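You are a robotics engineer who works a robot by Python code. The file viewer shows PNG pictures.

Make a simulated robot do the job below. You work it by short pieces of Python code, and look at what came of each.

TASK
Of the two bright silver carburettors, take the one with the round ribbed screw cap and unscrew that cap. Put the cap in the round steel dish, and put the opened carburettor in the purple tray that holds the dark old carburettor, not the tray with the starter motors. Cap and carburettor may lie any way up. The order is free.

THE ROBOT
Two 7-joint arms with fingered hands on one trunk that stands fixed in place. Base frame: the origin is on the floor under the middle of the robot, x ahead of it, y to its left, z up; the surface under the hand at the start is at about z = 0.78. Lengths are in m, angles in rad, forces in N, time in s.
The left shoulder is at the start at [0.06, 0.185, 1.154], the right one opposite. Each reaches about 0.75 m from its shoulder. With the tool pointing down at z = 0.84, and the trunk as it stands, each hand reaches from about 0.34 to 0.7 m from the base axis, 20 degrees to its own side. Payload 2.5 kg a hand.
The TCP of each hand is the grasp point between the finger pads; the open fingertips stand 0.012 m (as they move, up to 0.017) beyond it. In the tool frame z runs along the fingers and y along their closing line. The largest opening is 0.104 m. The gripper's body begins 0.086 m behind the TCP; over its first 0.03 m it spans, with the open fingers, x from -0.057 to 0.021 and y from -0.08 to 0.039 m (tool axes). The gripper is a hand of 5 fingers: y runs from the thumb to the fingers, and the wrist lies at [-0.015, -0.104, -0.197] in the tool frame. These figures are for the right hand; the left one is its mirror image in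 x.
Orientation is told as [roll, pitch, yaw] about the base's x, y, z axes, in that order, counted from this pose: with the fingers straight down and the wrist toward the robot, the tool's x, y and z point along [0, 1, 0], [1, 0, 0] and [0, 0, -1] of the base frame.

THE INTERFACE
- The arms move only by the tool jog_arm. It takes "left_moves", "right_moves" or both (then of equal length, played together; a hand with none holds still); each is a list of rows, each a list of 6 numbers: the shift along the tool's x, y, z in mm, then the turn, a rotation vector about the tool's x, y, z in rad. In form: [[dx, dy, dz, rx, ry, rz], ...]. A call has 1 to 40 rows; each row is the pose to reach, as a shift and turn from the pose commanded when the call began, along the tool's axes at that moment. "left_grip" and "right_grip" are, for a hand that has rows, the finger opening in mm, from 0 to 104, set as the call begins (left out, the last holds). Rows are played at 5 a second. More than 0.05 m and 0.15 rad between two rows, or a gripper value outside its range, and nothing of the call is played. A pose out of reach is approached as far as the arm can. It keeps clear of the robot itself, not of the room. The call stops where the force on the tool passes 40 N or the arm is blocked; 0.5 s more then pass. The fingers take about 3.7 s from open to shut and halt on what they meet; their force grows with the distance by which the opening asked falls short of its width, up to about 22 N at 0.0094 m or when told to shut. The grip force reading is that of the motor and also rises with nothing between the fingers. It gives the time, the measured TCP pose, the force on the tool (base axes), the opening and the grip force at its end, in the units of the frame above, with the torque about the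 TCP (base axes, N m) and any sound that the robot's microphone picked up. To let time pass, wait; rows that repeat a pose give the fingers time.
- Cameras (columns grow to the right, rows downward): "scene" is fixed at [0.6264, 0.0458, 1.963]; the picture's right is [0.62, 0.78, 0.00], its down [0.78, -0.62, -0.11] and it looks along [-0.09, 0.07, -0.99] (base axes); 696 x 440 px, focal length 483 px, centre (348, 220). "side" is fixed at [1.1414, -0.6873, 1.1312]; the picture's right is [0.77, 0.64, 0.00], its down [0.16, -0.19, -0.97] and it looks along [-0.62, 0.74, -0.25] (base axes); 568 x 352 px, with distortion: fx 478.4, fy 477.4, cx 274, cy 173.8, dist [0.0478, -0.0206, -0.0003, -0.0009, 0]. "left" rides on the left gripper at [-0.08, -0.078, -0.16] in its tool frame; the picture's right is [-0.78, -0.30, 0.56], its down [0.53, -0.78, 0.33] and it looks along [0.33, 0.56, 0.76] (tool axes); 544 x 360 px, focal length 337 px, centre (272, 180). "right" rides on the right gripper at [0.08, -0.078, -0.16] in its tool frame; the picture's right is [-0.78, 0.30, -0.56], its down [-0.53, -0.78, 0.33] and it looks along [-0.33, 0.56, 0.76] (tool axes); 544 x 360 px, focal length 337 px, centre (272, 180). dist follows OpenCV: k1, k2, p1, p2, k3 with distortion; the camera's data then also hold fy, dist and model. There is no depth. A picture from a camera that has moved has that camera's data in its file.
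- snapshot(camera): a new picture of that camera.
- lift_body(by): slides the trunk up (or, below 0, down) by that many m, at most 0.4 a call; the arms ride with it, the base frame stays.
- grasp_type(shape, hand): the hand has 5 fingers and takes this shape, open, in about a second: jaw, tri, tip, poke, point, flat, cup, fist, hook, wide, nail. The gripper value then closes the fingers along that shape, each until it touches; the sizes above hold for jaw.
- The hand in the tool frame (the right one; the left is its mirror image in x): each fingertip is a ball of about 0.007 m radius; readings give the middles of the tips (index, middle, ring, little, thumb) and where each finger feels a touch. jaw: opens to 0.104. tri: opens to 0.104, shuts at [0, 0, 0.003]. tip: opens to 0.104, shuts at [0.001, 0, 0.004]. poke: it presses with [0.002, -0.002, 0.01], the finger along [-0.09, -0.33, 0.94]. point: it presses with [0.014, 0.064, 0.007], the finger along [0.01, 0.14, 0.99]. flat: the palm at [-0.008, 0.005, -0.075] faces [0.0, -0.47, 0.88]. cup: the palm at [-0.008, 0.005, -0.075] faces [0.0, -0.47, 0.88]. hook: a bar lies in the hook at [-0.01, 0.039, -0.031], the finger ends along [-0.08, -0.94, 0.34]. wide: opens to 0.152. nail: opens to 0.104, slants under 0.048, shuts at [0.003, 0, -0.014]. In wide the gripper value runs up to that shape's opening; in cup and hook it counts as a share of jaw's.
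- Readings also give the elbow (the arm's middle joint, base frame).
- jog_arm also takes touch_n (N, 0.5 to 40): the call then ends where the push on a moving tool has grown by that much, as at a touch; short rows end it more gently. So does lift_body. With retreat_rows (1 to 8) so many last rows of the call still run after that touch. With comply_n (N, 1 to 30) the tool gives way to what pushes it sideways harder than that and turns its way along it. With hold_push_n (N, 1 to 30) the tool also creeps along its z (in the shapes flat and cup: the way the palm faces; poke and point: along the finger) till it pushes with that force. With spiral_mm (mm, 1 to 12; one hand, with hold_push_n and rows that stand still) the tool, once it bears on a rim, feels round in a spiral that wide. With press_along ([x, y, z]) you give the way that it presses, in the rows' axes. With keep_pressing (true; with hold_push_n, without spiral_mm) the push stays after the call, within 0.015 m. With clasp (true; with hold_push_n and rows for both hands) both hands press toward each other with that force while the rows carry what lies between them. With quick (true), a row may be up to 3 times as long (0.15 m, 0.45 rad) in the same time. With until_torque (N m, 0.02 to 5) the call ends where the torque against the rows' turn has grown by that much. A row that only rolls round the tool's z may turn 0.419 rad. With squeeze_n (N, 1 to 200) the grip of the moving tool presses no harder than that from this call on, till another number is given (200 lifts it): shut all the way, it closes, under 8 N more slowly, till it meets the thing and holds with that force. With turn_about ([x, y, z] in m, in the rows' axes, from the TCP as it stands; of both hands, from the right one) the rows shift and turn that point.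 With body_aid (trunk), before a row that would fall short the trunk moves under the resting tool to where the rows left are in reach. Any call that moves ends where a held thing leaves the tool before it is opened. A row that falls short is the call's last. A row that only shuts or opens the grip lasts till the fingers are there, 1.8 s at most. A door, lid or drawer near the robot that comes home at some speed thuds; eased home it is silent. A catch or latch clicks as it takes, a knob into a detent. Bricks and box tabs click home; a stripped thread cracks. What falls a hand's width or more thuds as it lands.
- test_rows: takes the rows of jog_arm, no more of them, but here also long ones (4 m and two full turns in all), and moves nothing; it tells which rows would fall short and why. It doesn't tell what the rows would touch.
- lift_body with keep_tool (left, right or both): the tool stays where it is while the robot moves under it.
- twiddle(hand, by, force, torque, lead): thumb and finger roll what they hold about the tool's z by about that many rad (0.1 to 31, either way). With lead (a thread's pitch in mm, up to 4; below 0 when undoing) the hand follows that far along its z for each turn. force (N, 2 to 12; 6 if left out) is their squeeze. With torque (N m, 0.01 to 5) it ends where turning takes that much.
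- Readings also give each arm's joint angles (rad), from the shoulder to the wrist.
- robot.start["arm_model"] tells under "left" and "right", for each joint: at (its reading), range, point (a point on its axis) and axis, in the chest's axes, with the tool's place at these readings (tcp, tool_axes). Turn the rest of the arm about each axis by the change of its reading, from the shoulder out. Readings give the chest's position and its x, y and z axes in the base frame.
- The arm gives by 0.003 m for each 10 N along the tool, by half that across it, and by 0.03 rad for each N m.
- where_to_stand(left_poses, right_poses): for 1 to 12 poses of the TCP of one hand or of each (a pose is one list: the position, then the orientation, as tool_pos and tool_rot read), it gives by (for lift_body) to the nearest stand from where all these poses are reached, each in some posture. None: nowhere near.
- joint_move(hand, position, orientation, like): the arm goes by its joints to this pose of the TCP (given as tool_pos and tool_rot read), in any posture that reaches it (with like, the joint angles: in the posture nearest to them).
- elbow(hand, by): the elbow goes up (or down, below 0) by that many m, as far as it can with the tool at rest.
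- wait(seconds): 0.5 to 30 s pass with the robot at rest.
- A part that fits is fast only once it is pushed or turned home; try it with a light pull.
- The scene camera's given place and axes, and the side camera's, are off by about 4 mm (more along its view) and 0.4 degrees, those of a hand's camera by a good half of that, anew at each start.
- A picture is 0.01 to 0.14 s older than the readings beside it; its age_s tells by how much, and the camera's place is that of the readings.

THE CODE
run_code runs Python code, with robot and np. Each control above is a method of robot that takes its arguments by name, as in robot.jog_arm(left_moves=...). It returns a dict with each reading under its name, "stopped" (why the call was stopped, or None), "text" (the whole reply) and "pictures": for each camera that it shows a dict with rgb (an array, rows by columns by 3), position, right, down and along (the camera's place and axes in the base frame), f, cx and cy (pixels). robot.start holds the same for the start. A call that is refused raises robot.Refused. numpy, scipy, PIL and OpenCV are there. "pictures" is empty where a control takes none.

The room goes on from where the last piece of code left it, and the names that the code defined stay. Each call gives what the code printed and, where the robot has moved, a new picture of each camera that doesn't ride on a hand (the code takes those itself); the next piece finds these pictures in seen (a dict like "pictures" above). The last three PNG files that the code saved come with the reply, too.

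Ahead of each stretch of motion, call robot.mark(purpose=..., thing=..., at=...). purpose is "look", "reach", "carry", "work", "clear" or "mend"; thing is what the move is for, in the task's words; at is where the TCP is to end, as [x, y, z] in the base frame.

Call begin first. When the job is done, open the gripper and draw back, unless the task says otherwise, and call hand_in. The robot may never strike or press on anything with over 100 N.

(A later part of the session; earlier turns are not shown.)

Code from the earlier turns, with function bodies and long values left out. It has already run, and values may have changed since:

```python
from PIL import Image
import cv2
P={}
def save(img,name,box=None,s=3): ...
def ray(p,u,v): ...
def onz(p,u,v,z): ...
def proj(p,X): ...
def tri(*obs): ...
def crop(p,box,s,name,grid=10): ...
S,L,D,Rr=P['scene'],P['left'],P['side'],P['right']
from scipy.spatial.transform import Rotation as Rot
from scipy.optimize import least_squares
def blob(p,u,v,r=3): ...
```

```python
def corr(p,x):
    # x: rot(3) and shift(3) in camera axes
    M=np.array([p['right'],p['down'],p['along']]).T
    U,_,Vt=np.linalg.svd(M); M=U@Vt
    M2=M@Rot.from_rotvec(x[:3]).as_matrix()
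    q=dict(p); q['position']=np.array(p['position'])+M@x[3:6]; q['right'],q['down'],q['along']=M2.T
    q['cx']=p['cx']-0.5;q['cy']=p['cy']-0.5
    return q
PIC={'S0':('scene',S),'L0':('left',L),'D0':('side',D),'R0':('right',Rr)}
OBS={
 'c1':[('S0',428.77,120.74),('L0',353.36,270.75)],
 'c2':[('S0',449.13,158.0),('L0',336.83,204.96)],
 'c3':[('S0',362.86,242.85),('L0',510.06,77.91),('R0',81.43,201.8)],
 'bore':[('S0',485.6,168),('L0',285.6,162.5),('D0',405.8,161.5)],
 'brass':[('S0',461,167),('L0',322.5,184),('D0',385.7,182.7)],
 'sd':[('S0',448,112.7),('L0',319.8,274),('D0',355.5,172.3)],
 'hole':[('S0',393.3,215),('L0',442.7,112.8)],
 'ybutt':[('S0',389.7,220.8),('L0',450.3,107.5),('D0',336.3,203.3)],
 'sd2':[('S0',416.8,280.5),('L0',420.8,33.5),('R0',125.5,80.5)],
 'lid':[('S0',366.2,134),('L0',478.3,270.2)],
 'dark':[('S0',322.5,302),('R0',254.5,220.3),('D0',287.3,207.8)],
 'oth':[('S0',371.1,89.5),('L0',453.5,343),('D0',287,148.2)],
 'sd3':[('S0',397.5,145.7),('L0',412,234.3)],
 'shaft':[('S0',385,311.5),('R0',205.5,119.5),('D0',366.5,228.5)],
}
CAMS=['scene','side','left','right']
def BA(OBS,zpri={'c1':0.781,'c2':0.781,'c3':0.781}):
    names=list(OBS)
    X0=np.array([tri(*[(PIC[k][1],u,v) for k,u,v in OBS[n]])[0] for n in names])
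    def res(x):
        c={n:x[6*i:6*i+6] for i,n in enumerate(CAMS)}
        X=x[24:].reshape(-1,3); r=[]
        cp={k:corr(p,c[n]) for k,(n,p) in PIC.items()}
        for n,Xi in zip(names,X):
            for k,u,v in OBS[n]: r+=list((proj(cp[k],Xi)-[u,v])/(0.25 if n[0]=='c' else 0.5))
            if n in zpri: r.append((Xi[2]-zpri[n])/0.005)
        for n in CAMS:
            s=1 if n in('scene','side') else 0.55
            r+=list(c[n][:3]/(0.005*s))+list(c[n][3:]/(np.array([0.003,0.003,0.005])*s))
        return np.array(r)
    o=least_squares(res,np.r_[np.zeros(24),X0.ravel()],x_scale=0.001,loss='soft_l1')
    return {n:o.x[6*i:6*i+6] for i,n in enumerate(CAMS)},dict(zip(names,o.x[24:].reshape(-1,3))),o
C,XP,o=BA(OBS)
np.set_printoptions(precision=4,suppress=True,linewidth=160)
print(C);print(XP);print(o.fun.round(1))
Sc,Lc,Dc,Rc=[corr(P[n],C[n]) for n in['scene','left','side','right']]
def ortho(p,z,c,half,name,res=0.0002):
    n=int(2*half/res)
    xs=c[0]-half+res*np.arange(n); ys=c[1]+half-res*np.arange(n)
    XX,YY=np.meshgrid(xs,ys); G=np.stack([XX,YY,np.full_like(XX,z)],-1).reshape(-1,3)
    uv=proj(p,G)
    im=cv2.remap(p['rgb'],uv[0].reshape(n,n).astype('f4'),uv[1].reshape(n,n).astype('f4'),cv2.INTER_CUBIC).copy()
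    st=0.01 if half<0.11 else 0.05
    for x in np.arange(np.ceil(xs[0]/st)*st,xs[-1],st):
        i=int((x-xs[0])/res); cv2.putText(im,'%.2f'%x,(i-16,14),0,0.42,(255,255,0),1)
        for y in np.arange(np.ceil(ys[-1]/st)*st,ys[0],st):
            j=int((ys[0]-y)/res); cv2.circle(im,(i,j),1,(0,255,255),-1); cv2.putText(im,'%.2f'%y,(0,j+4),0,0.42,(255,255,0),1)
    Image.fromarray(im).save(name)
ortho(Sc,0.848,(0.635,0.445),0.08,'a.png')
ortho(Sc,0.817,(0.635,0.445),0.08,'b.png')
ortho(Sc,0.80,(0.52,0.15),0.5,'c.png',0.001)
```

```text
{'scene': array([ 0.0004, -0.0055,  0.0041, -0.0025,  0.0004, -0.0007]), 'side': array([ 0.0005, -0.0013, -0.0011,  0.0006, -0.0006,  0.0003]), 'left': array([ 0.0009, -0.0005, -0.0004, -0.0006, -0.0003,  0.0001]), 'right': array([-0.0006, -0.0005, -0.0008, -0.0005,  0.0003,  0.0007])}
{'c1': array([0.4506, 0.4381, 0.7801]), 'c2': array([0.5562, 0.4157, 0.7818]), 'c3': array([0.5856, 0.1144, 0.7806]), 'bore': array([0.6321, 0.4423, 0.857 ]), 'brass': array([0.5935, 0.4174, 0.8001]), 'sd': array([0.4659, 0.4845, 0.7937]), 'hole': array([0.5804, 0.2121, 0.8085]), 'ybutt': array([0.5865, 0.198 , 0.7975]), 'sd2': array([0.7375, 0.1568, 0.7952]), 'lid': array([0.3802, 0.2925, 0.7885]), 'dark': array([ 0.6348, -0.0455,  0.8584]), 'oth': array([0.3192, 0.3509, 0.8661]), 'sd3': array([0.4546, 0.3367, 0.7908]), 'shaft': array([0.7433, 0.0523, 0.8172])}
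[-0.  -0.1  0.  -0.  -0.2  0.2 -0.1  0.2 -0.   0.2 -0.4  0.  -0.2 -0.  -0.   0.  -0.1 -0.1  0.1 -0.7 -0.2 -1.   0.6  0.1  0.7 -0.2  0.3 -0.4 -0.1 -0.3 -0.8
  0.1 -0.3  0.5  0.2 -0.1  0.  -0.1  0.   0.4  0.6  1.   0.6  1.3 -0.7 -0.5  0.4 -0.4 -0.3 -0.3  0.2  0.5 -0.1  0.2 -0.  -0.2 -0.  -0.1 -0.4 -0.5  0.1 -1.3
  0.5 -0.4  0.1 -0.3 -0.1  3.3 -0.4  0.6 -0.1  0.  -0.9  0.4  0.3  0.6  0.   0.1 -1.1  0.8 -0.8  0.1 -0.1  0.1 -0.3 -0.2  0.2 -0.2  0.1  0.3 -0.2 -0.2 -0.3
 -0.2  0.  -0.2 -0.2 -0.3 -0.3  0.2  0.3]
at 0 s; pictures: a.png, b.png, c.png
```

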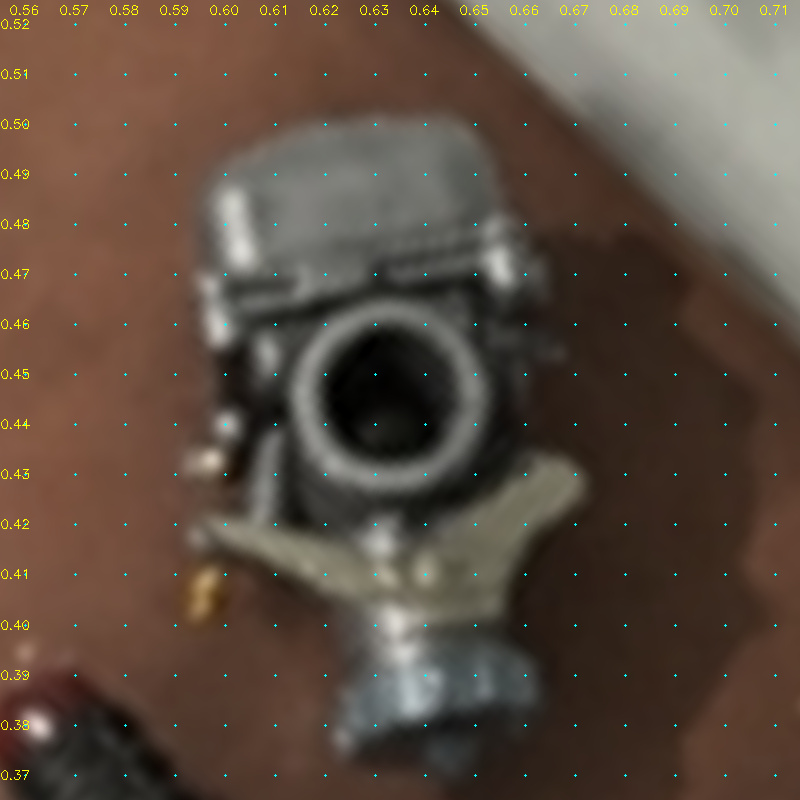

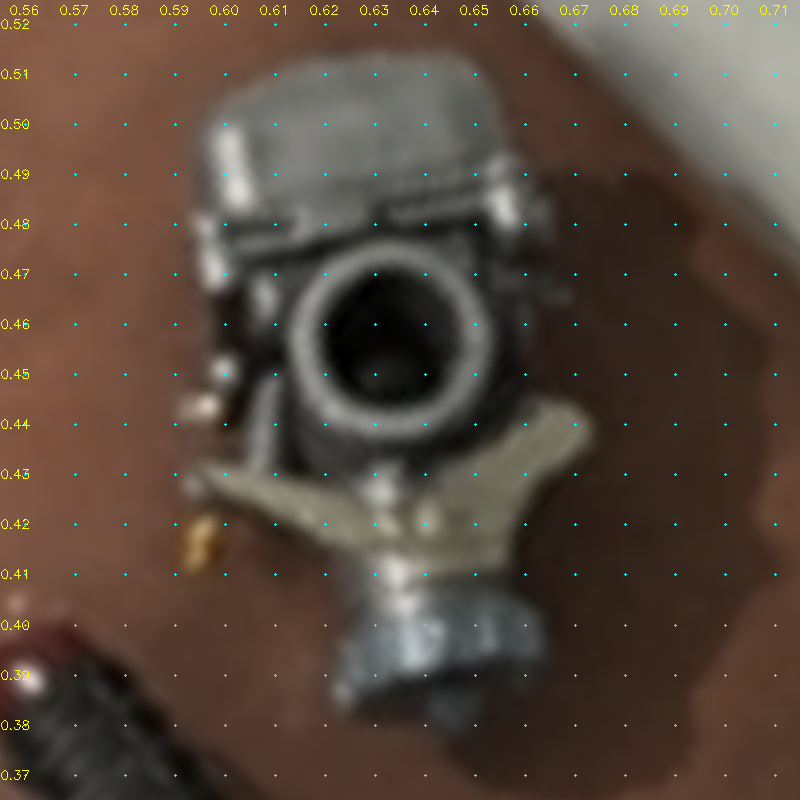

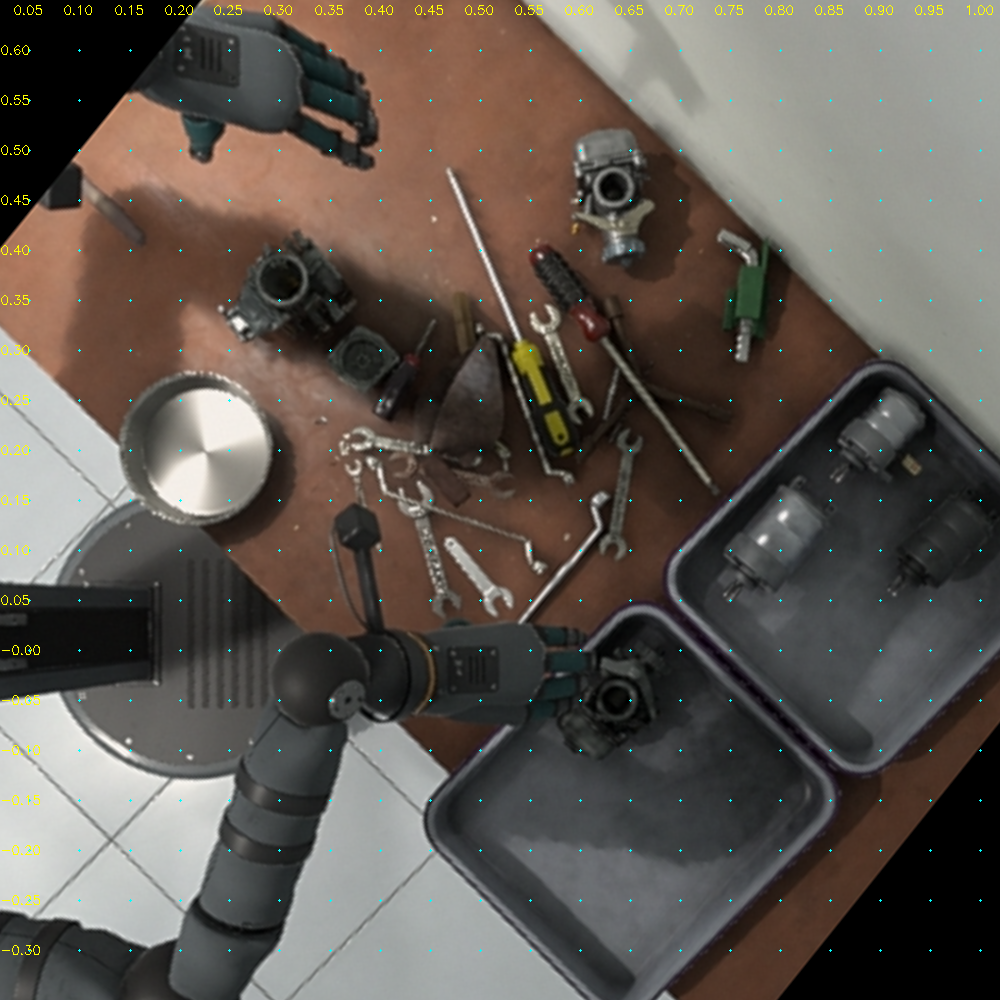

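```python
AM=robot.start['arm_model']
R0=np.array([[0,1,0],[1,0,0],[0,0,-1.]]).T
def rpy2R(r): return Rot.from_euler('xyz',r).as_matrix()@R0
def R2rpy(R): return Rot.from_matrix(R@R0.T).as_euler('xyz')
CH=np.array(robot.start['chest position']); CA=np.array(robot.start['chest axes']).T
def rv(a,t):
    K=np.array([[0,-a[2],a[1]],[a[2],0,-a[0]],[-a[1],a[0],0]]); return np.eye(3)+np.sin(t)*K+(1-np.cos(t))*K@K
MM={}
for h in AM:
    m=AM[h]; ax=np.array(m['axis']); ax/=np.linalg.norm(ax,axis=1)[:,None]
    U,_,Vt=np.linalg.svd(np.array(m['tool_axes']).T)
    MM[h]=(np.array(m['at']),np.array(m['point']),ax,np.array(m['tcp']),U@Vt,np.array(m['range']))
def fk(h,q,dz=0,full=False):
    at,pt,ax,tcp,TA,rg=MM[h]
    R=np.eye(3);t=np.zeros(3);pts=[];axs=[]
    for i in range(7):
        pts.append(R@pt[i]+t); axs.append(R@ax[i])
        Ri=rv(ax[i],q[i]-at[i]); t=t+R@(pt[i]-Ri@pt[i]); R=R@Ri
    o=CH+[0,0,dz]
    p=CA@(R@tcp+t)+o; Rt=CA@R@TA
    if full: return p,Rt,np.array(pts)@CA.T+o,np.array(axs)@CA.T
    return p,Rt
def ik(h,p,R,q0,dz=0,it=60,mid=0.02):
    rg=MM[h][5]; q=np.array(q0,float); c=rg.mean(1); w=(rg[:,1]-rg[:,0])/2
    for k in range(it):
        pp,RR,pts,axs=fk(h,q,dz,True)
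        e=np.r_[p-pp,0.3*Rot.from_matrix(R@RR.T).as_rotvec()]
        J=np.vstack([np.cross(axs,pp-pts).T,0.3*axs.T])
        Ji=J.T@np.linalg.inv(J@J.T+1e-4*np.eye(6))
        dq=Ji@e
        if k<it-8: dq=dq+(np.eye(7)-Ji@J)@(-mid*5*((q-c)/w)**3)
        q=np.clip(q+dq*min(1,0.3/(np.abs(dq).max()+1e-9)),rg[:,0]+0.03,rg[:,1]-0.03)
    return q,np.linalg.norm(e),pts[3]
st=robot.start
for h in['left','right']:
    p,R=fk(h,st[h+'_joint angles']);print(p,R2rpy(R),st[h+'_tool_pos'])
def Rl(yaw,pitch,roll): # pitch>0: fingers forward, roll>0: fingers to +y
    return rpy2R([np.radians(roll),-np.radians(pitch),np.radians(yaw)])
G=np.array([0.627,0.476,0.822])
for pitch in[0,8,15,22]:
  for roll in [0,15,30]:
    R=Rl(11,pitch,roll)
    out=[]
    for dz in[0,-0.08,-0.15]:
        q,e,el=ik('left',G,R,st['left_joint angles'],dz); out.append((round(e,3),round(q[3],2)))
    w=robot.where_to_stand(left_poses=[list(G)+list(R2rpy(R))])
    print(pitch,roll,np.array(out).ravel(),w['text'][:150])
```

```text
[0.388  0.3703 1.1188] [ 0.0007 -0.0019 -0.0004] [0.3912, 0.3726, 1.1173]
[0.5426 0.0056 1.0147] [ 0.0002 -0.002  -0.0005] [0.5439, 0.0097, 1.0131]
0 0 [0.034 0.42  0.021 0.36  0.017 0.36 ] by: None
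0 15 [0.022 0.06  0.002 0.15  0.    0.23 ] by: None
0 30 [0.014 0.06  0.    0.46  0.    0.57 ] by: None
8 0 [0.021 0.06  0.    0.4   0.    0.52 ] by: None
8 15 [0.   0.34 0.   0.71 0.   0.78] by: None
8 30 [0.   0.46 0.   0.79 0.   0.88] by: -0.1
15 0 [0.   0.26 0.   0.72 0.   0.81] by: -0.2
15 15 [0.   0.64 0.   0.91 0.   0.98] by: -0.1
15 30 [0.   0.67 0.   0.95 0.   1.05] by: -0.2
22 0 [0.   0.55 0.   0.87 0.   0.98] by: -0.2
22 15 [0.   0.77 0.   1.03 0.   1.13] by: -0.2
22 30 [0.   0.78 0.   1.05 0.   1.17] by: -0.2
at 0 s; pictures: scene, side
```

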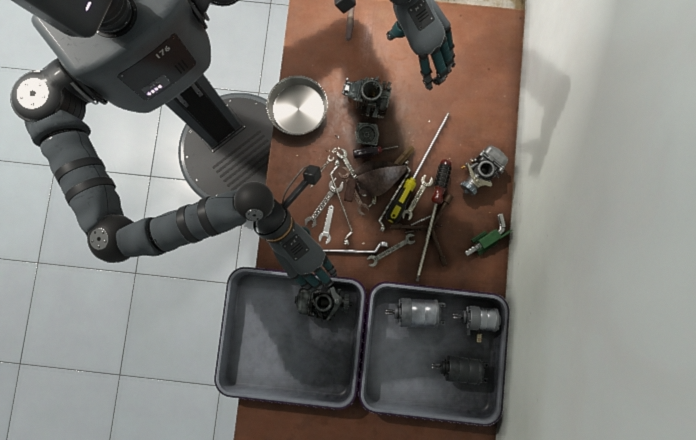

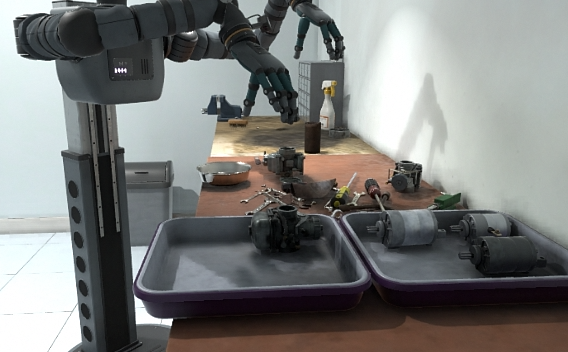

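```python
import time
def nrm(v): v=np.array(v,float); return v/np.linalg.norm(v)
def Rright(a,th):
    z=-nrm(a); y=nrm(np.array([1,0,0.])-z*z[0]); x=np.cross(y,z)
    return rv(nrm(a),th)@np.array([x,y,z]).T
def rng(c,a,dz=0):
    q0,e,_=ik('right',c,Rright(a,0.6),st['right_joint angles'],dz,80)
    if e>0.002: return None
    out=[]
    for sg in(-1,1):
        q=q0.copy();th=0.6
        while abs(th)<7:
            q2,e,el=ik('right',c,Rright(a,th+sg*0.15),q,dz,16)
            if e>0.001 or np.abs(q2-q).max()>0.7 or q2[3]<0.4: break
            q=q2;th+=sg*0.15
        out.append(round(th,2))
    return out
t=time.time()
for c in [(0.40,0.0,1.0),(0.42,0.1,1.0),(0.48,0.05,1.02)]:
    for a in [(0,0,1),(0,-0.5,0.87),(-0.35,-0.35,0.87),(0,-0.7,0.7),(-0.35,-0.6,0.7),(-0.3,-0.8,0.5),(-0.3,-0.95,0.1)]:
        print(c,a,rng(np.array(c),a))
print(time.time()-t)
for u,v in[(516.3,130),(511.5,205),(506.3,285)]: w=onz(Sc,u,v,0.78);print(w,w[0]+w[1])
for u,v in[(320,35),(285.5,130),(252.5,217),(204,359)]: w=onz(Lc,u,v,0.78);print(w,w[0]+w[1])
```

```text
(0.4, 0.0, 1.0) (0, 0, 1) [-1.8, 1.05]
(0.4, 0.0, 1.0) (0, -0.5, 0.87) [-7.05, 0.9]
(0.4, 0.0, 1.0) (-0.35, -0.35, 0.87) [0.6, 1.2]
(0.4, 0.0, 1.0) (0, -0.7, 0.7) [-7.05, 0.75]
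(0.4, 0.0, 1.0) (-0.35, -0.6, 0.7) [0.6, 2.55]
(0.4, 0.0, 1.0) (-0.3, -0.8, 0.5) [0.15, 1.95]
(0.4, 0.0, 1.0) (-0.3, -0.95, 0.1) [-7.05, 2.1]
(0.42, 0.1, 1.0) (0, 0, 1) [-0.9, 1.2]
(0.42, 0.1, 1.0) (0, -0.5, 0.87) [-7.05, 1.05]
(0.42, 0.1, 1.0) (-0.35, -0.35, 0.87) [-4.65, 2.7]
(0.42, 0.1, 1.0) (0, -0.7, 0.7) [-7.05, 3.0]
(0.42, 0.1, 1.0) (-0.35, -0.6, 0.7) None
(0.42, 0.1, 1.0) (-0.3, -0.8, 0.5) None
(0.42, 0.1, 1.0) (-0.3, -0.95, 0.1) [0.15, 2.1]
(0.48, 0.05, 1.02) (0, 0, 1) [-1.2, 0.9]
(0.48, 0.05, 1.02) (0, -0.5, 0.87) [-2.1, 0.9]
(0.48, 0.05, 1.02) (-0.35, -0.35, 0.87) [-4.8, 2.4]
(0.48, 0.05, 1.02) (0, -0.7, 0.7) [-2.55, 0.75]
(0.48, 0.05, 1.02) (-0.35, -0.6, 0.7) [0.6, 2.85]
(0.48, 0.05, 1.02) (-0.3, -0.8, 0.5) [0.3, 2.7]
(0.48, 0.05, 1.02) (-0.3, -0.95, 0.1) [-7.05, 2.4]
3.6864521503448486
[0.6071 0.5936 0.78  ] 1.200677929446226
[0.7432 0.4593 0.78  ] 1.2025193367950546
[0.8832 0.3209 0.78  ] 1.204142002773647
[0.9144 0.2862 0.78  ] 1.2005795513235467
[0.757  0.4422 0.78  ] 1.199276082773957
[0.6279 0.575  0.78  ] 1.2028859919838668
[0.4341 0.7573 0.78  ] 1.1914636063104462
at 0 s; pictures: none, as the robot has not moved
```

```python
from scipy.spatial.transform import Slerp
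from scipy.interpolate import CubicSpline
last=dict(st)
def upd(r,show=True):
    global last
    last.update({k:v for k,v in r.items() if k!='pictures'})
    if show: print(r['text'])
    return r
def pose(h): return np.array(last[h+'_tool_pos']),rpy2R(last[h+'_tool_rot'])
def torows(h,poses,base=None):
    p0,R_=base or pose(h)
    return [[float(v) for v in np.r_[R_.T@(p-p0)*1000,Rot.from_matrix(R_.T@R).as_rotvec()]] for p,R in poses]
def ease(n,ramp=0.3):
    t=(np.arange(n)+0.5)/n; v=np.minimum(1,np.minimum(t,1-t)/ramp); v=np.sin(v*np.pi/2); s=np.cumsum(v); return s/s[-1]
def bez(pts,s):
    pts=[np.array(p,float) for p in pts]
    while len(pts)>1: pts=[a+(b-a)*s for a,b in zip(pts,pts[1:])]
    return pts[0]
def path(start,ctrl,R1,n,rwin=(0,1)):
    p0,Ra=start; pts=[p0]+list(ctrl)
    u=np.linspace(0,1,200); Q=np.array([bez(pts,x) for x in u]); Ls=np.r_[0,np.cumsum(np.linalg.norm(np.diff(Q,axis=0),axis=1))]+1e-9*u
    w=Rot.from_matrix(Ra.T@R1).as_rotvec()
    out=[]
    for s in ease(n):
        k=np.clip((s-rwin[0])/(rwin[1]-rwin[0]),0,1)
        out.append((bez(pts,np.interp(s*Ls[-1],Ls,u)),Ra@Rot.from_rotvec(w*k).as_matrix()))
    return out
def steps(start,ps):
    ps=[start]+ps
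    return max(np.linalg.norm(a[0]-b[0]) for a,b in zip(ps,ps[1:])),max(Rot.from_matrix(a[1].T@b[1]).magnitude() for a,b in zip(ps,ps[1:]))
def snap(c):
    p=robot.snapshot(camera=c)['pictures'][c]; return p,corr(p,C[c])
RG=Rl(11,12,15); G=np.array([0.626,0.476,0.821])
PG=G-0.08*RG[:,2]
robot.mark(purpose='reach',thing='silver carburettor with the ribbed screw cap',at=[float(v) for v in G])
upd(robot.lift_body(by=-0.11))
ps=path(pose('left'),[PG-0.07*RG[:,2],PG],RG,12)
print(steps(pose('left'),ps))
t=robot.test_rows(left_moves=torows('left',ps+[(G,RG)]));print(t)
```

```text
t: 1.9
left_tool_pos: [0.3909, 0.3726, 1.0076]
left_tool_rot: [-0.002, 0.003, 0.0]
left_ft_force: [0.5, -0.4, -0.2]
left_ft_torque: [0.02, 0.02, 0.02]
left_width: 0.1036
left_finger_force: 0.1
left_shape: jaw
left_fingertips: [[-0.0061, 0.0584, 0.0031], [0.0115, 0.059, 0.0044], [0.0276, 0.0606, 0.0], [0.0426, 0.0579, -0.0193], [0.0004, -0.0592, 0.0024]]
left_joint angles: [0.897, 1.414, -0.152, 1.888, 1.456, -1.714, 0.34]
left_elbow: [0.1087, 0.4532, 1.0313]
right_tool_pos: [0.5448, 0.0079, 0.9031]
right_tool_rot: [-0.001, 0.002, 0.001]
right_ft_force: [0.2, -0.1, 0.6]
right_ft_torque: [-0.03, -0.03, 0.02]
right_width: 0.1034
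right_finger_force: 0.0
right_shape: jaw
right_fingertips: [[0.0069, 0.0576, 0.0031], [-0.0115, 0.0583, 0.0046], [-0.0274, 0.0584, 0.0004], [-0.0431, 0.057, -0.0189], [0.0004, -0.0594, 0.0027]]
right_joint angles: [1.573, 0.253, -1.356, 1.45, -2.192, 1.522, -2.0]
right_elbow: [0.3251, -0.2343, 1.05]
trunk travel left (down, up): [-0.599, 0.251]
chest position: [0.0029, 0.0027, 1.0456]
chest axes: [[1.0, 0.0, -0.0034], [0.0, 1.0, -0.0019], [0.0034, 0.0019, 1.0]]
(np.float64(0.02883344464186715), 0.04263986812838135)
{'stopped': None, 'text': 'every row is in reach\nleft fingertips at the last pose, as now bent (base frame): [[0.683, 0.481, 0.829], [0.68, 0.498, 0.833], [0.676, 0.513, 0.841], [0.667, 0.521, 0.863], [0.569, 0.465, 0.807]]', 'every row is in reach': '', 'left fingertips at the last pose, as now bent (base frame)': [[0.683, 0.481, 0.829], [0.68, 0.498, 0.833], [0.676, 0.513, 0.841], [0.667, 0.521, 0.863], [0.569, 0.465, 0.807]], 'pictures': {}}
at 2 s; pictures: scene, side
```

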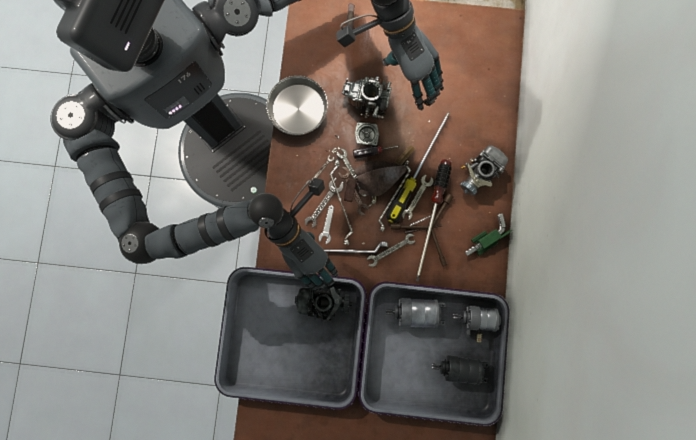

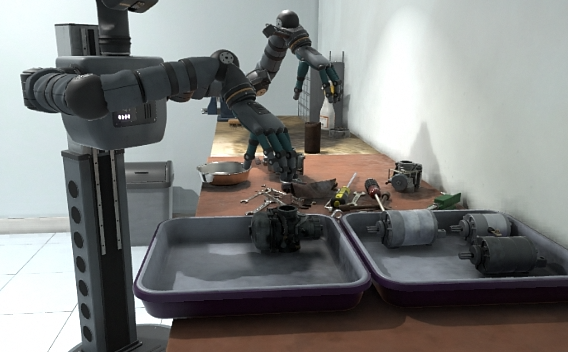

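```python
L1,L1c=snap('left')
ps=path(pose('left'),[PG-0.07*RG[:,2],PG],RG,10)
upd(robot.jog_arm(left_moves=torows('left',ps),left_grip=82))
L2,L2c=snap('left')
crop(L1,(200,60,380,200),6,'a.png')
save(L2['rgb'],'b.png',None,2)
uv=proj(L2c,[0.632,0.445,0.82]).astype(int);print(uv)
crop(L2,(uv[0]-100,max(0,uv[1]-95),uv[0]+100,min(360,uv[1]+95)),5,'c.png')
```

```text
t: 4.8
left_tool_pos: [0.6131, 0.4517, 0.8967]
left_tool_rot: [0.262, -0.21, 0.186]
left_ft_force: [0.2, 0.0, -0.3]
left_ft_torque: [-0.03, 0.04, 0.03]
left_width: 0.0824
left_finger_force: 0.0
left_shape: jaw
left_fingertips: [[-0.0059, 0.047, 0.0034], [0.0104, 0.0478, 0.0045], [0.0272, 0.0497, -0.0002], [0.042, 0.0498, -0.0154], [-0.0008, -0.049, 0.0026]]
left_joint angles: [1.112, 0.841, -0.579, 1.155, 0.583, -1.18, 0.157]
left_elbow: [0.2373, 0.3796, 0.9734]
right_tool_pos: [0.5451, 0.0082, 0.9031]
right_tool_rot: [-0.001, 0.002, 0.001]
right_ft_force: [0.6, -0.2, 0.0]
right_ft_torque: [0.0, 0.04, -0.03]
right_width: 0.1034
right_finger_force: 0.1
right_shape: jaw
right_fingertips: [[0.0069, 0.0576, 0.0031], [-0.0115, 0.0583, 0.0046], [-0.0274, 0.0584, 0.0004], [-0.0431, 0.057, -0.0189], [0.0004, -0.0594, 0.0027]]
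right_joint angles: [1.573, 0.255, -1.358, 1.454, -2.192, 1.524, -1.997]
right_elbow: [0.3251, -0.2343, 1.05]
left joints allow a turn about the tool's z of: [0.698, -1.396]
trunk travel left (down, up): [-0.599, 0.251]
chest position: [0.0041, 0.0019, 1.0445]
chest axes: [[1.0, 0.0, -0.0046], [0.0, 1.0, -0.0017], [0.0046, 0.0017, 1.0]]
[366 243]
at 5 s; pictures: scene, side, a.png, b.png, c.png
```

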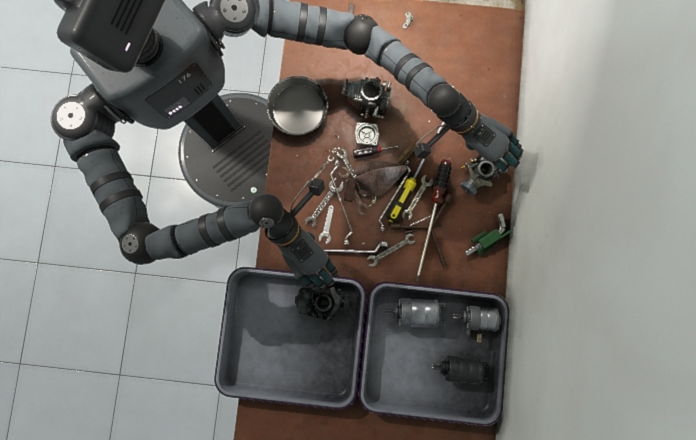

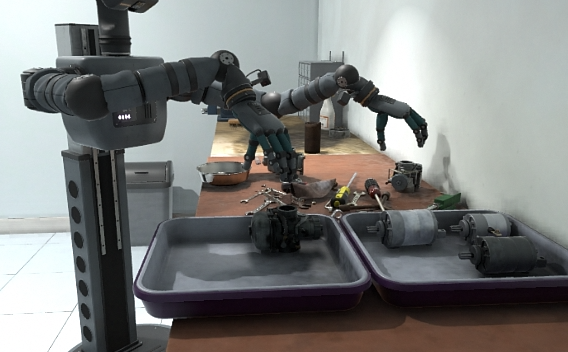

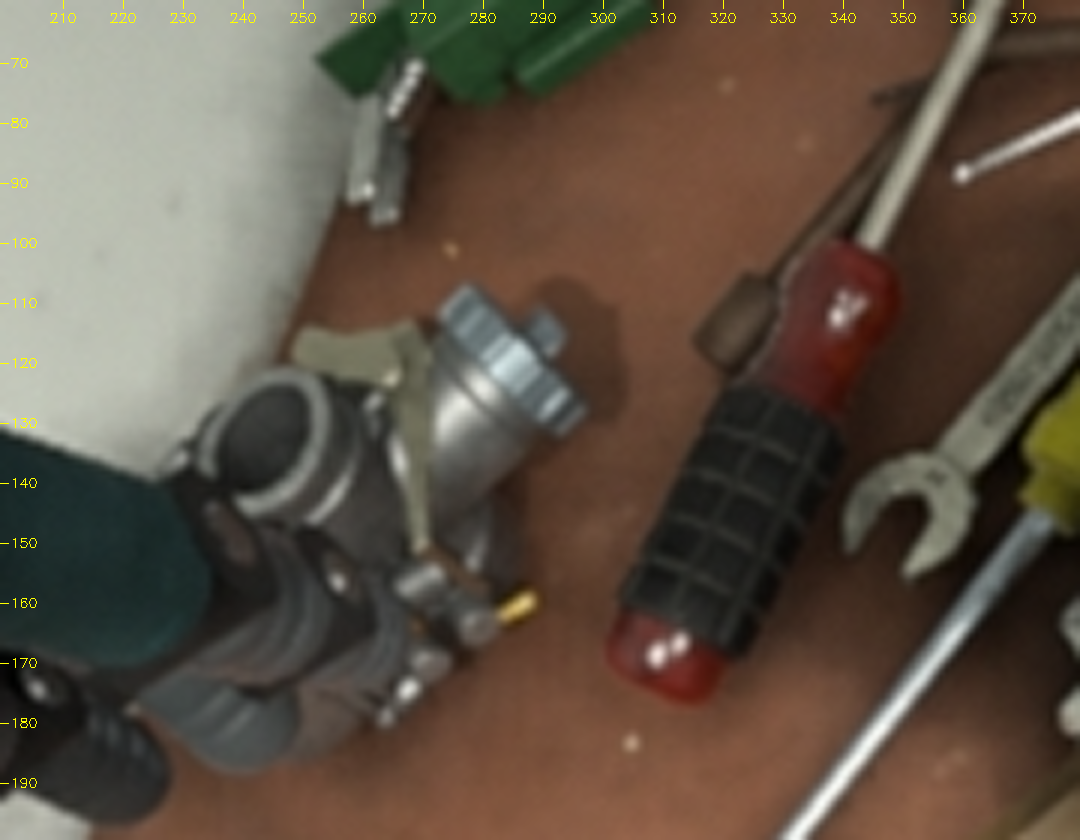

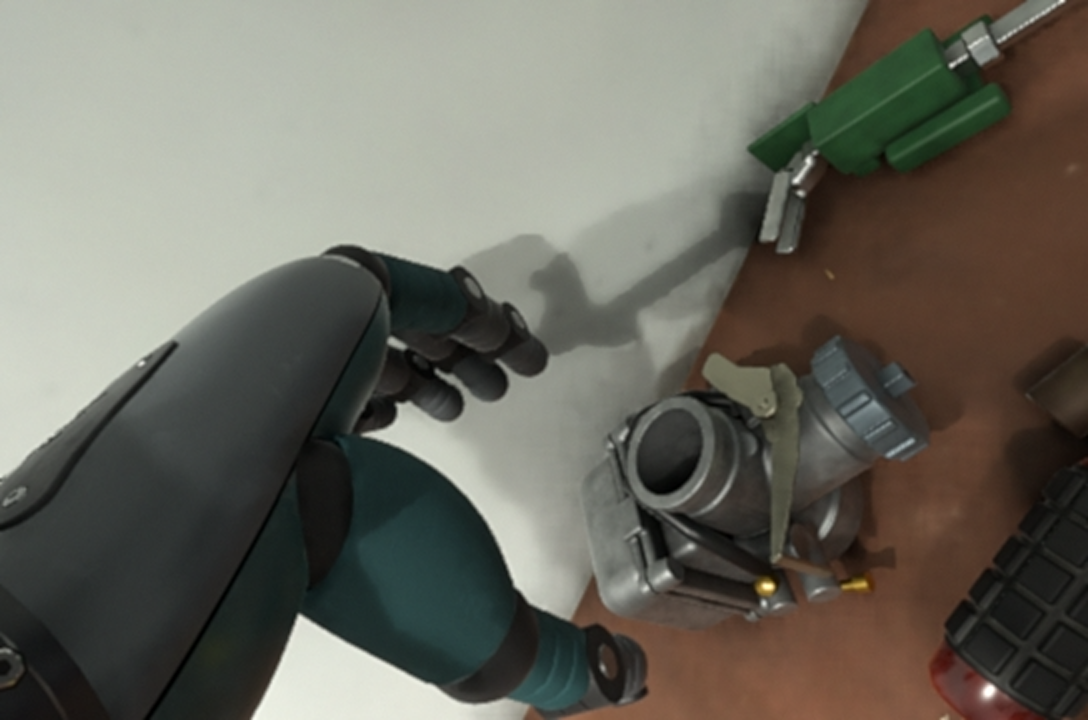

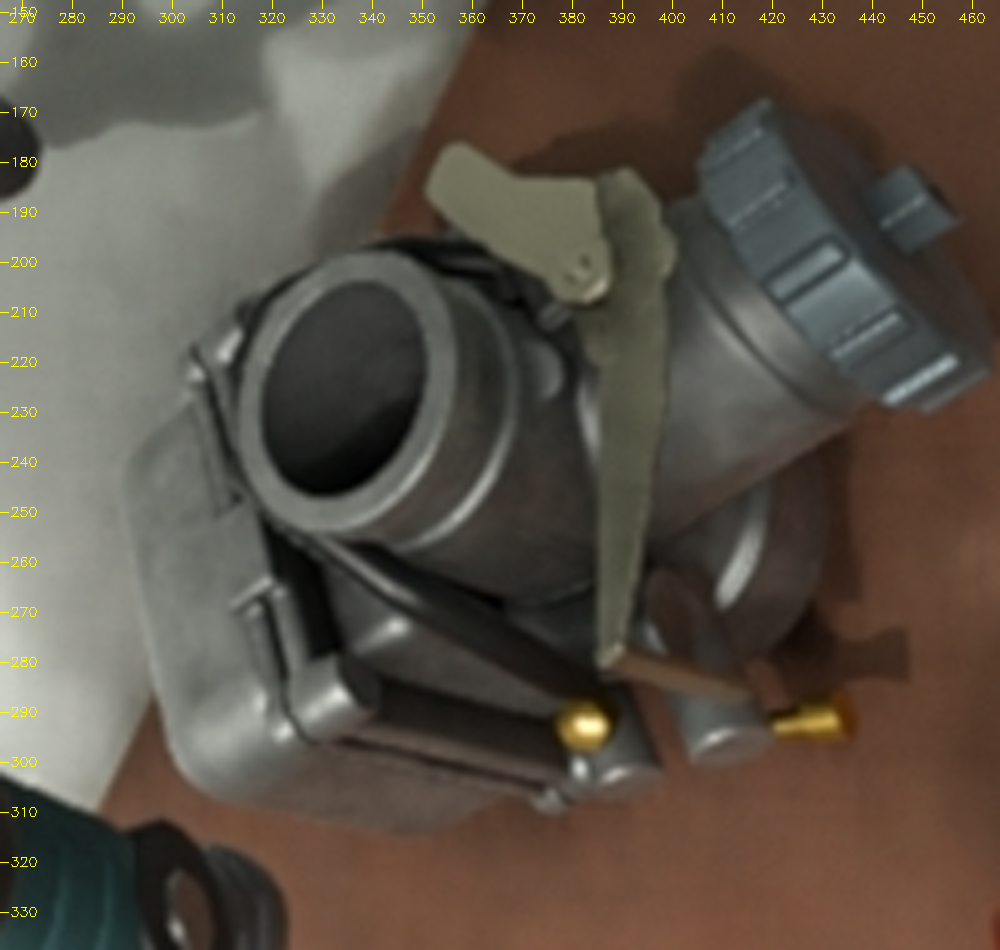

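```python
PIC['L1']=('left',L1);PIC['L2']=('left',L2)
OBS['bore']+=[('L1',243.8,132.7),('L2',334.3,225.3)]
OBS['brass']+=[('L1',288.3,159.5),('L2',434,291.3)]
OBS['c2']+=[('L1',)+blob(L1,304.6,183.3)]
OBS['c4']=[('S0',489.2,211.8),('L0',306.7,130.4),('L1',)+blob(L1,274.6,101.2),('L2',)+blob(L2,414.5,136.7)]
for n in['c1','c3']:
    uv=proj(L1c,XP[n]);print(n,uv)
    if 5<uv[0]<538 and 5<uv[1]<355: OBS[n]+=[('L1',)+blob(L1,*uv,4)]
OBS['ball']=[('S0',471.3,159.8),('L0',304.3,188.2),('L2',382.7,292.5)]
OBS['nip']=[('S0',465.8,192),('L0',325,144.2),('L1',292,113.8),('L2',452.5,186.3),('D0',398.3,182.3)]
OBS['lev']=[('L0',308.2,178.5),('L1',269.8,150.8),('L2',388,279),('S0',467.2,163.3),('D0',389,168.8)]
C,XP,o=BA(OBS)
print(C);print({k:XP[k] for k in['bore','brass','ball','nip','lev','c1','c2','c4']});print(o.fun.round(1))
Sc,Lc,Dc,Rc=[corr(P[n],C[n]) for n in['scene','left','side','right']]
L1c=corr(L1,C['left']);L2c=corr(L2,C['left'])
def circ(c,n,r,k=48):
    n=nrm(n);u=nrm(np.cross(n,[0.3,0.5,0.81]));v=np.cross(n,u);t=np.linspace(0,2*np.pi,k)
    return c+r*(np.outer(np.cos(t),u)+np.outer(np.sin(t),v))
def over(p,curves,box,s,name,gain=1.0):
    q=dict(p); q['rgb']=(255*(p['rgb']/255.)**(1/gain)).astype('u1')
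    im=crop(q,box,s,name)
    for cu in curves:
        uv=((proj(p,cu).T-box[:2]+0.5)*s).round().astype(np.int32)
        cv2.polylines(im,[uv],False,(255,60,60),1,cv2.LINE_AA)
    Image.fromarray(im).save(name)
# carburettor frame: x toward cap, z along bore
def model():
    cu=[circ(np.array([0,0,0.039]),[0,0,1],0.019),circ(np.array([0.0455,0,0]),[1,0,0],0.0205),circ(np.array([0.0545,0,0]),[1,0,0],0.0205),circ(np.array([0.0625,0,0]),[1,0,0],0.0045)]
    for s_,w,hh in[(-0.026,0.030,0.032),(-0.052,0.027,0.029)]:
        cu.append(np.array([[s_,w,hh],[s_,-w,hh],[s_,-w,-hh],[s_,w,-hh],[s_,w,hh]]))
    return cu
O=XP['bore']-[0,0,0.039]; a=XP['nip']-O; print(a,np.degrees(np.arctan2(a[0],-a[1])))
a[2]=0;a=nrm(a); RC=np.array([a,np.cross([0,0,1],a),[0,0,1]]).T
cu=[c@RC.T+O for c in model()]
over(L2c,cu,(270,150,480,340),5,'a.png',1.3)
over(Lc,cu,(250,125,345,220),10,'b.png',1.3)
over(Sc,cu,(445,130,525,210),12,'c.png',1.3)
```

```text
c1 [319.9156 260.6442]
c3 [506.6079  26.2541]
{'scene': array([-0.0006, -0.0074,  0.0014, -0.0018,  0.0004, -0.0016]), 'side': array([-0.0006, -0.0036, -0.0018,  0.002 , -0.0016,  0.0009]), 'left': array([ 0.0046,  0.0023, -0.0109, -0.0013,  0.0026, -0.0017]), 'right': array([-0.    ,  0.0008, -0.0004,  0.0009,  0.0003,  0.0012])}
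{'bore': array([0.6311, 0.4411, 0.8572]), 'brass': array([0.593 , 0.4159, 0.8004]), 'ball': array([0.5958, 0.4425, 0.8155]), 'nip': array([0.6447, 0.3782, 0.8174]), 'lev': array([0.5955, 0.4236, 0.8362]), 'c1': array([0.4496, 0.4358, 0.7796]), 'c2': array([0.5554, 0.4136, 0.7823]), 'c4': array([0.7202, 0.4024, 0.7854])}
[-0.4  0.2  0.1 -0.5 -0.3  0.5 -0.3  0.1  0.   0.6 -0.9 -0.4  0.7  0.3 -0.5 -0.6  1.2 -1.4  0.2  0.1 -2.   0.8  0.9  0.  -0.1 -0.  -0.9 -0.7  0.4 -0.1  0.7
 -0.1 -0.1  0.5  0.7 -0.1 -0.1  0.  -0.3 -0.3  0.1  0.2  0.2 -0.4 -1.  -0.1 -0.4  0.2  0.3  0.2 -0.   0.1 -0.   0.6  1.2  1.5  0.9  1.8 -1.2 -0.2  0.9  0.7
  0.2 -0.4 -0.5  0.3 -0.   0.1 -0.  -0.   0.1 -0.1 -0.1 -0.3 -0.  -1.5  0.2 -0.5 -0.  -0.6  0.   3.3 -0.4  0.6 -0.1  0.  -0.5  0.2  0.6  1.1 -0.2 -0.2 -0.1
 -0.2 -0.7  0.1  0.6  0.  -0.1  1.   0.7  0.6 -0.5 -0.1  0.4 -2.1 -0.1  0.3  0.8 -0.9 -0.2 -0.1 -0.3 -0.3  0.7 -0.2 -1.5 -0.6  0.4  0.5  0.1  1.2 -0.7 -0.3
 -0.1 -0.1 -1.5  0.3 -0.6  0.1 -0.3 -0.1 -0.7 -0.4  0.7 -0.5  0.2  1.7  0.9 -4.  -0.8  1.6 -0.6 -0.   0.3 -0.1  0.6  0.2  0.4]
[ 0.0135 -0.0628 -0.0008] 12.151431661452927
at 5 s; pictures: a.png, b.png, c.png
```

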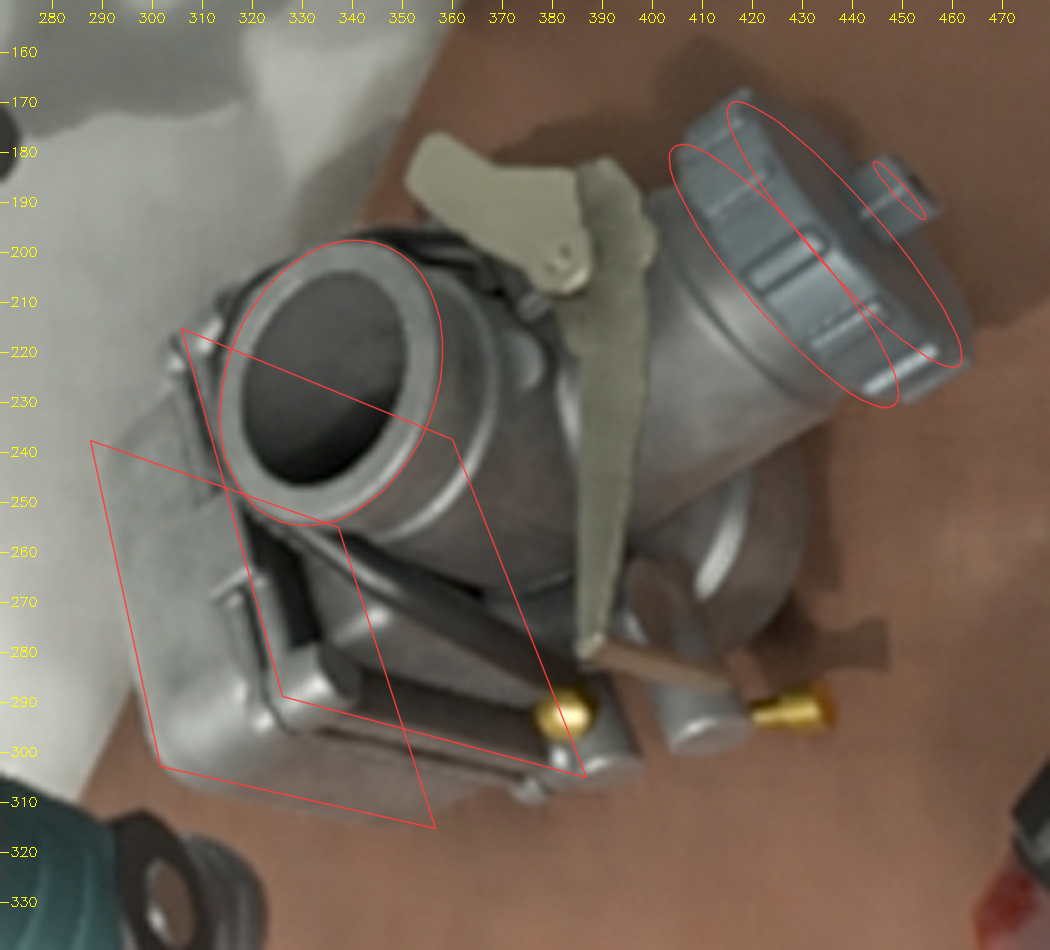

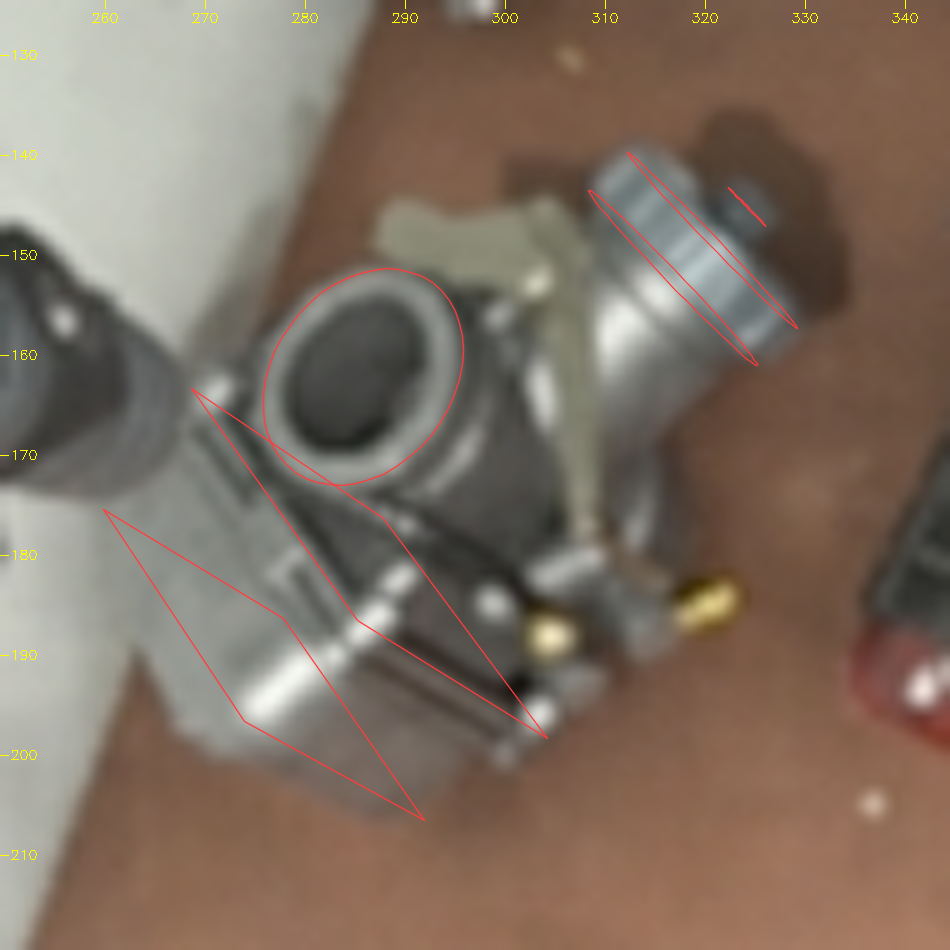

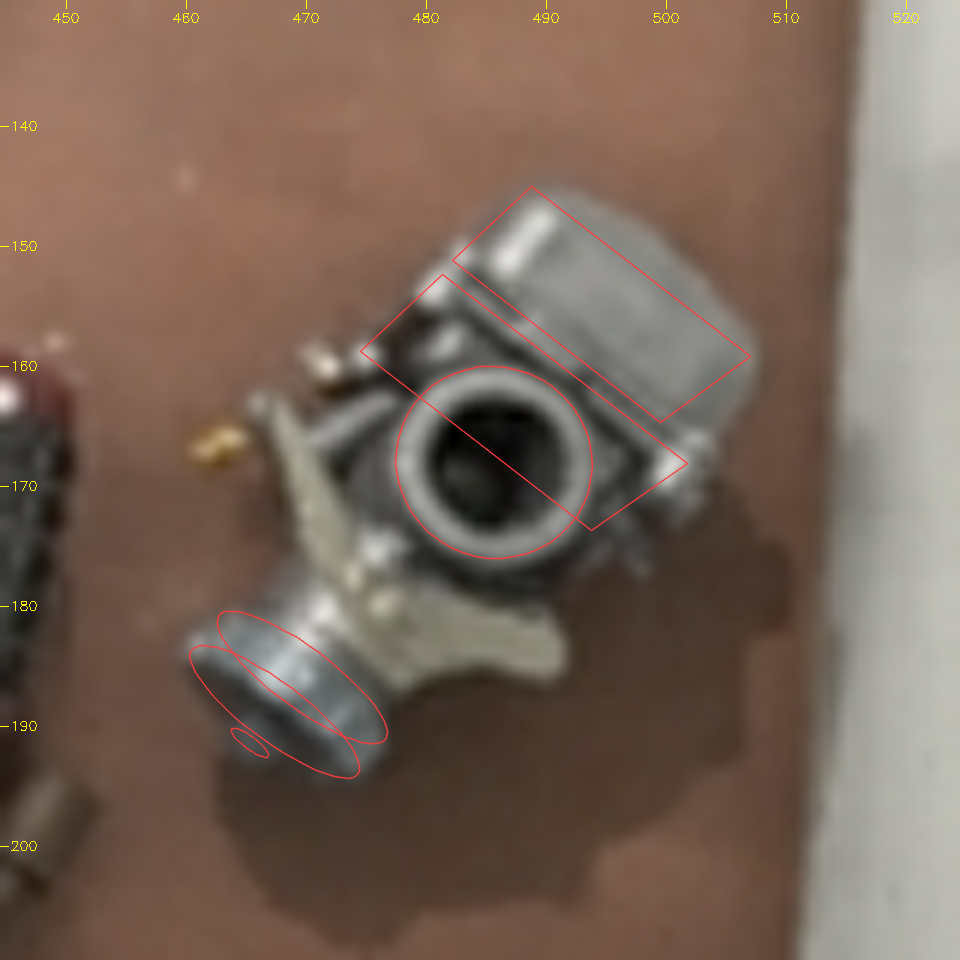

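```python
def model():
    cu=[circ(np.array([0,0,0.039]),[0,0,1],0.0187),circ(np.array([0.0465,0,0]),[1,0,0],0.0205),circ(np.array([0.056,0,0]),[1,0,0],0.0205),circ(np.array([0.0645,0,0]),[1,0,0],0.0045)]
    for s_,w,hh in[(-0.026,0.030,0.032),(-0.052,0.027,0.029)]:
        cu.append(np.array([[s_,w,hh],[s_,-w,hh],[s_,-w,-hh],[s_,w,-hh],[s_,w,hh]]))
    return cu
def show(r,hs=('left','right')):
    upd(r,False)
    for l in r['text'].split('\n'):
        if any(l.startswith(h) for h in('left_','right_')) and not any(l.startswith(h) for h in hs): continue
        if l.startswith(('chest axes','trunk travel')) or '_shape' in l: continue
        print(l)
    return r
RG=Rl(12,11,15); G=O+RC@[-0.032,0,0.003]; print(G)
robot.mark(purpose='reach',thing='silver carburettor with the ribbed screw cap',at=[float(v) for v in G])
ps=path(pose('left'),[G+RC@[0.012,0.002,0.05],G],RG,8)
show(robot.jog_arm(left_moves=torows('left',ps)),['left'])
L3,L3c=snap('left')
over(L3c,[c@RC.T+O for c in model()],(0,0,544,360),2,'a.png',1.2)
D3,D3c=snap('side');crop(D3,(300,90,470,220),6,'b.png')
```

```text
[0.6244 0.4723 0.8212]
t: 6.7
left_tool_pos: [0.6245, 0.4733, 0.8209]
left_tool_rot: [0.263, -0.197, 0.214]
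left_ft_force: [0.5, -0.5, 0.0]
left_ft_torque: [0.02, -0.02, 0.02]
left_width: 0.0824
left_finger_force: 0.0
left_fingertips: [[-0.0057, 0.0479, 0.004], [0.0104, 0.0478, 0.0045], [0.0272, 0.0497, -0.0002], [0.042, 0.0498, -0.0154], [-0.0008, -0.049, 0.0026]]
left_touch: [[-0.0065, 0.0412, -0.0164], -, -, -, -]
left_joint angles: [1.033, 0.775, -0.588, 0.939, 0.543, -0.962, 0.138]
left_elbow: [0.2431, 0.3664, 0.9555]
left joints allow a turn about the tool's z of: [0.524, -1.047]
chest position: [0.0043, 0.002, 1.0445]
at 7 s; pictures: scene, side, a.png, b.png
```

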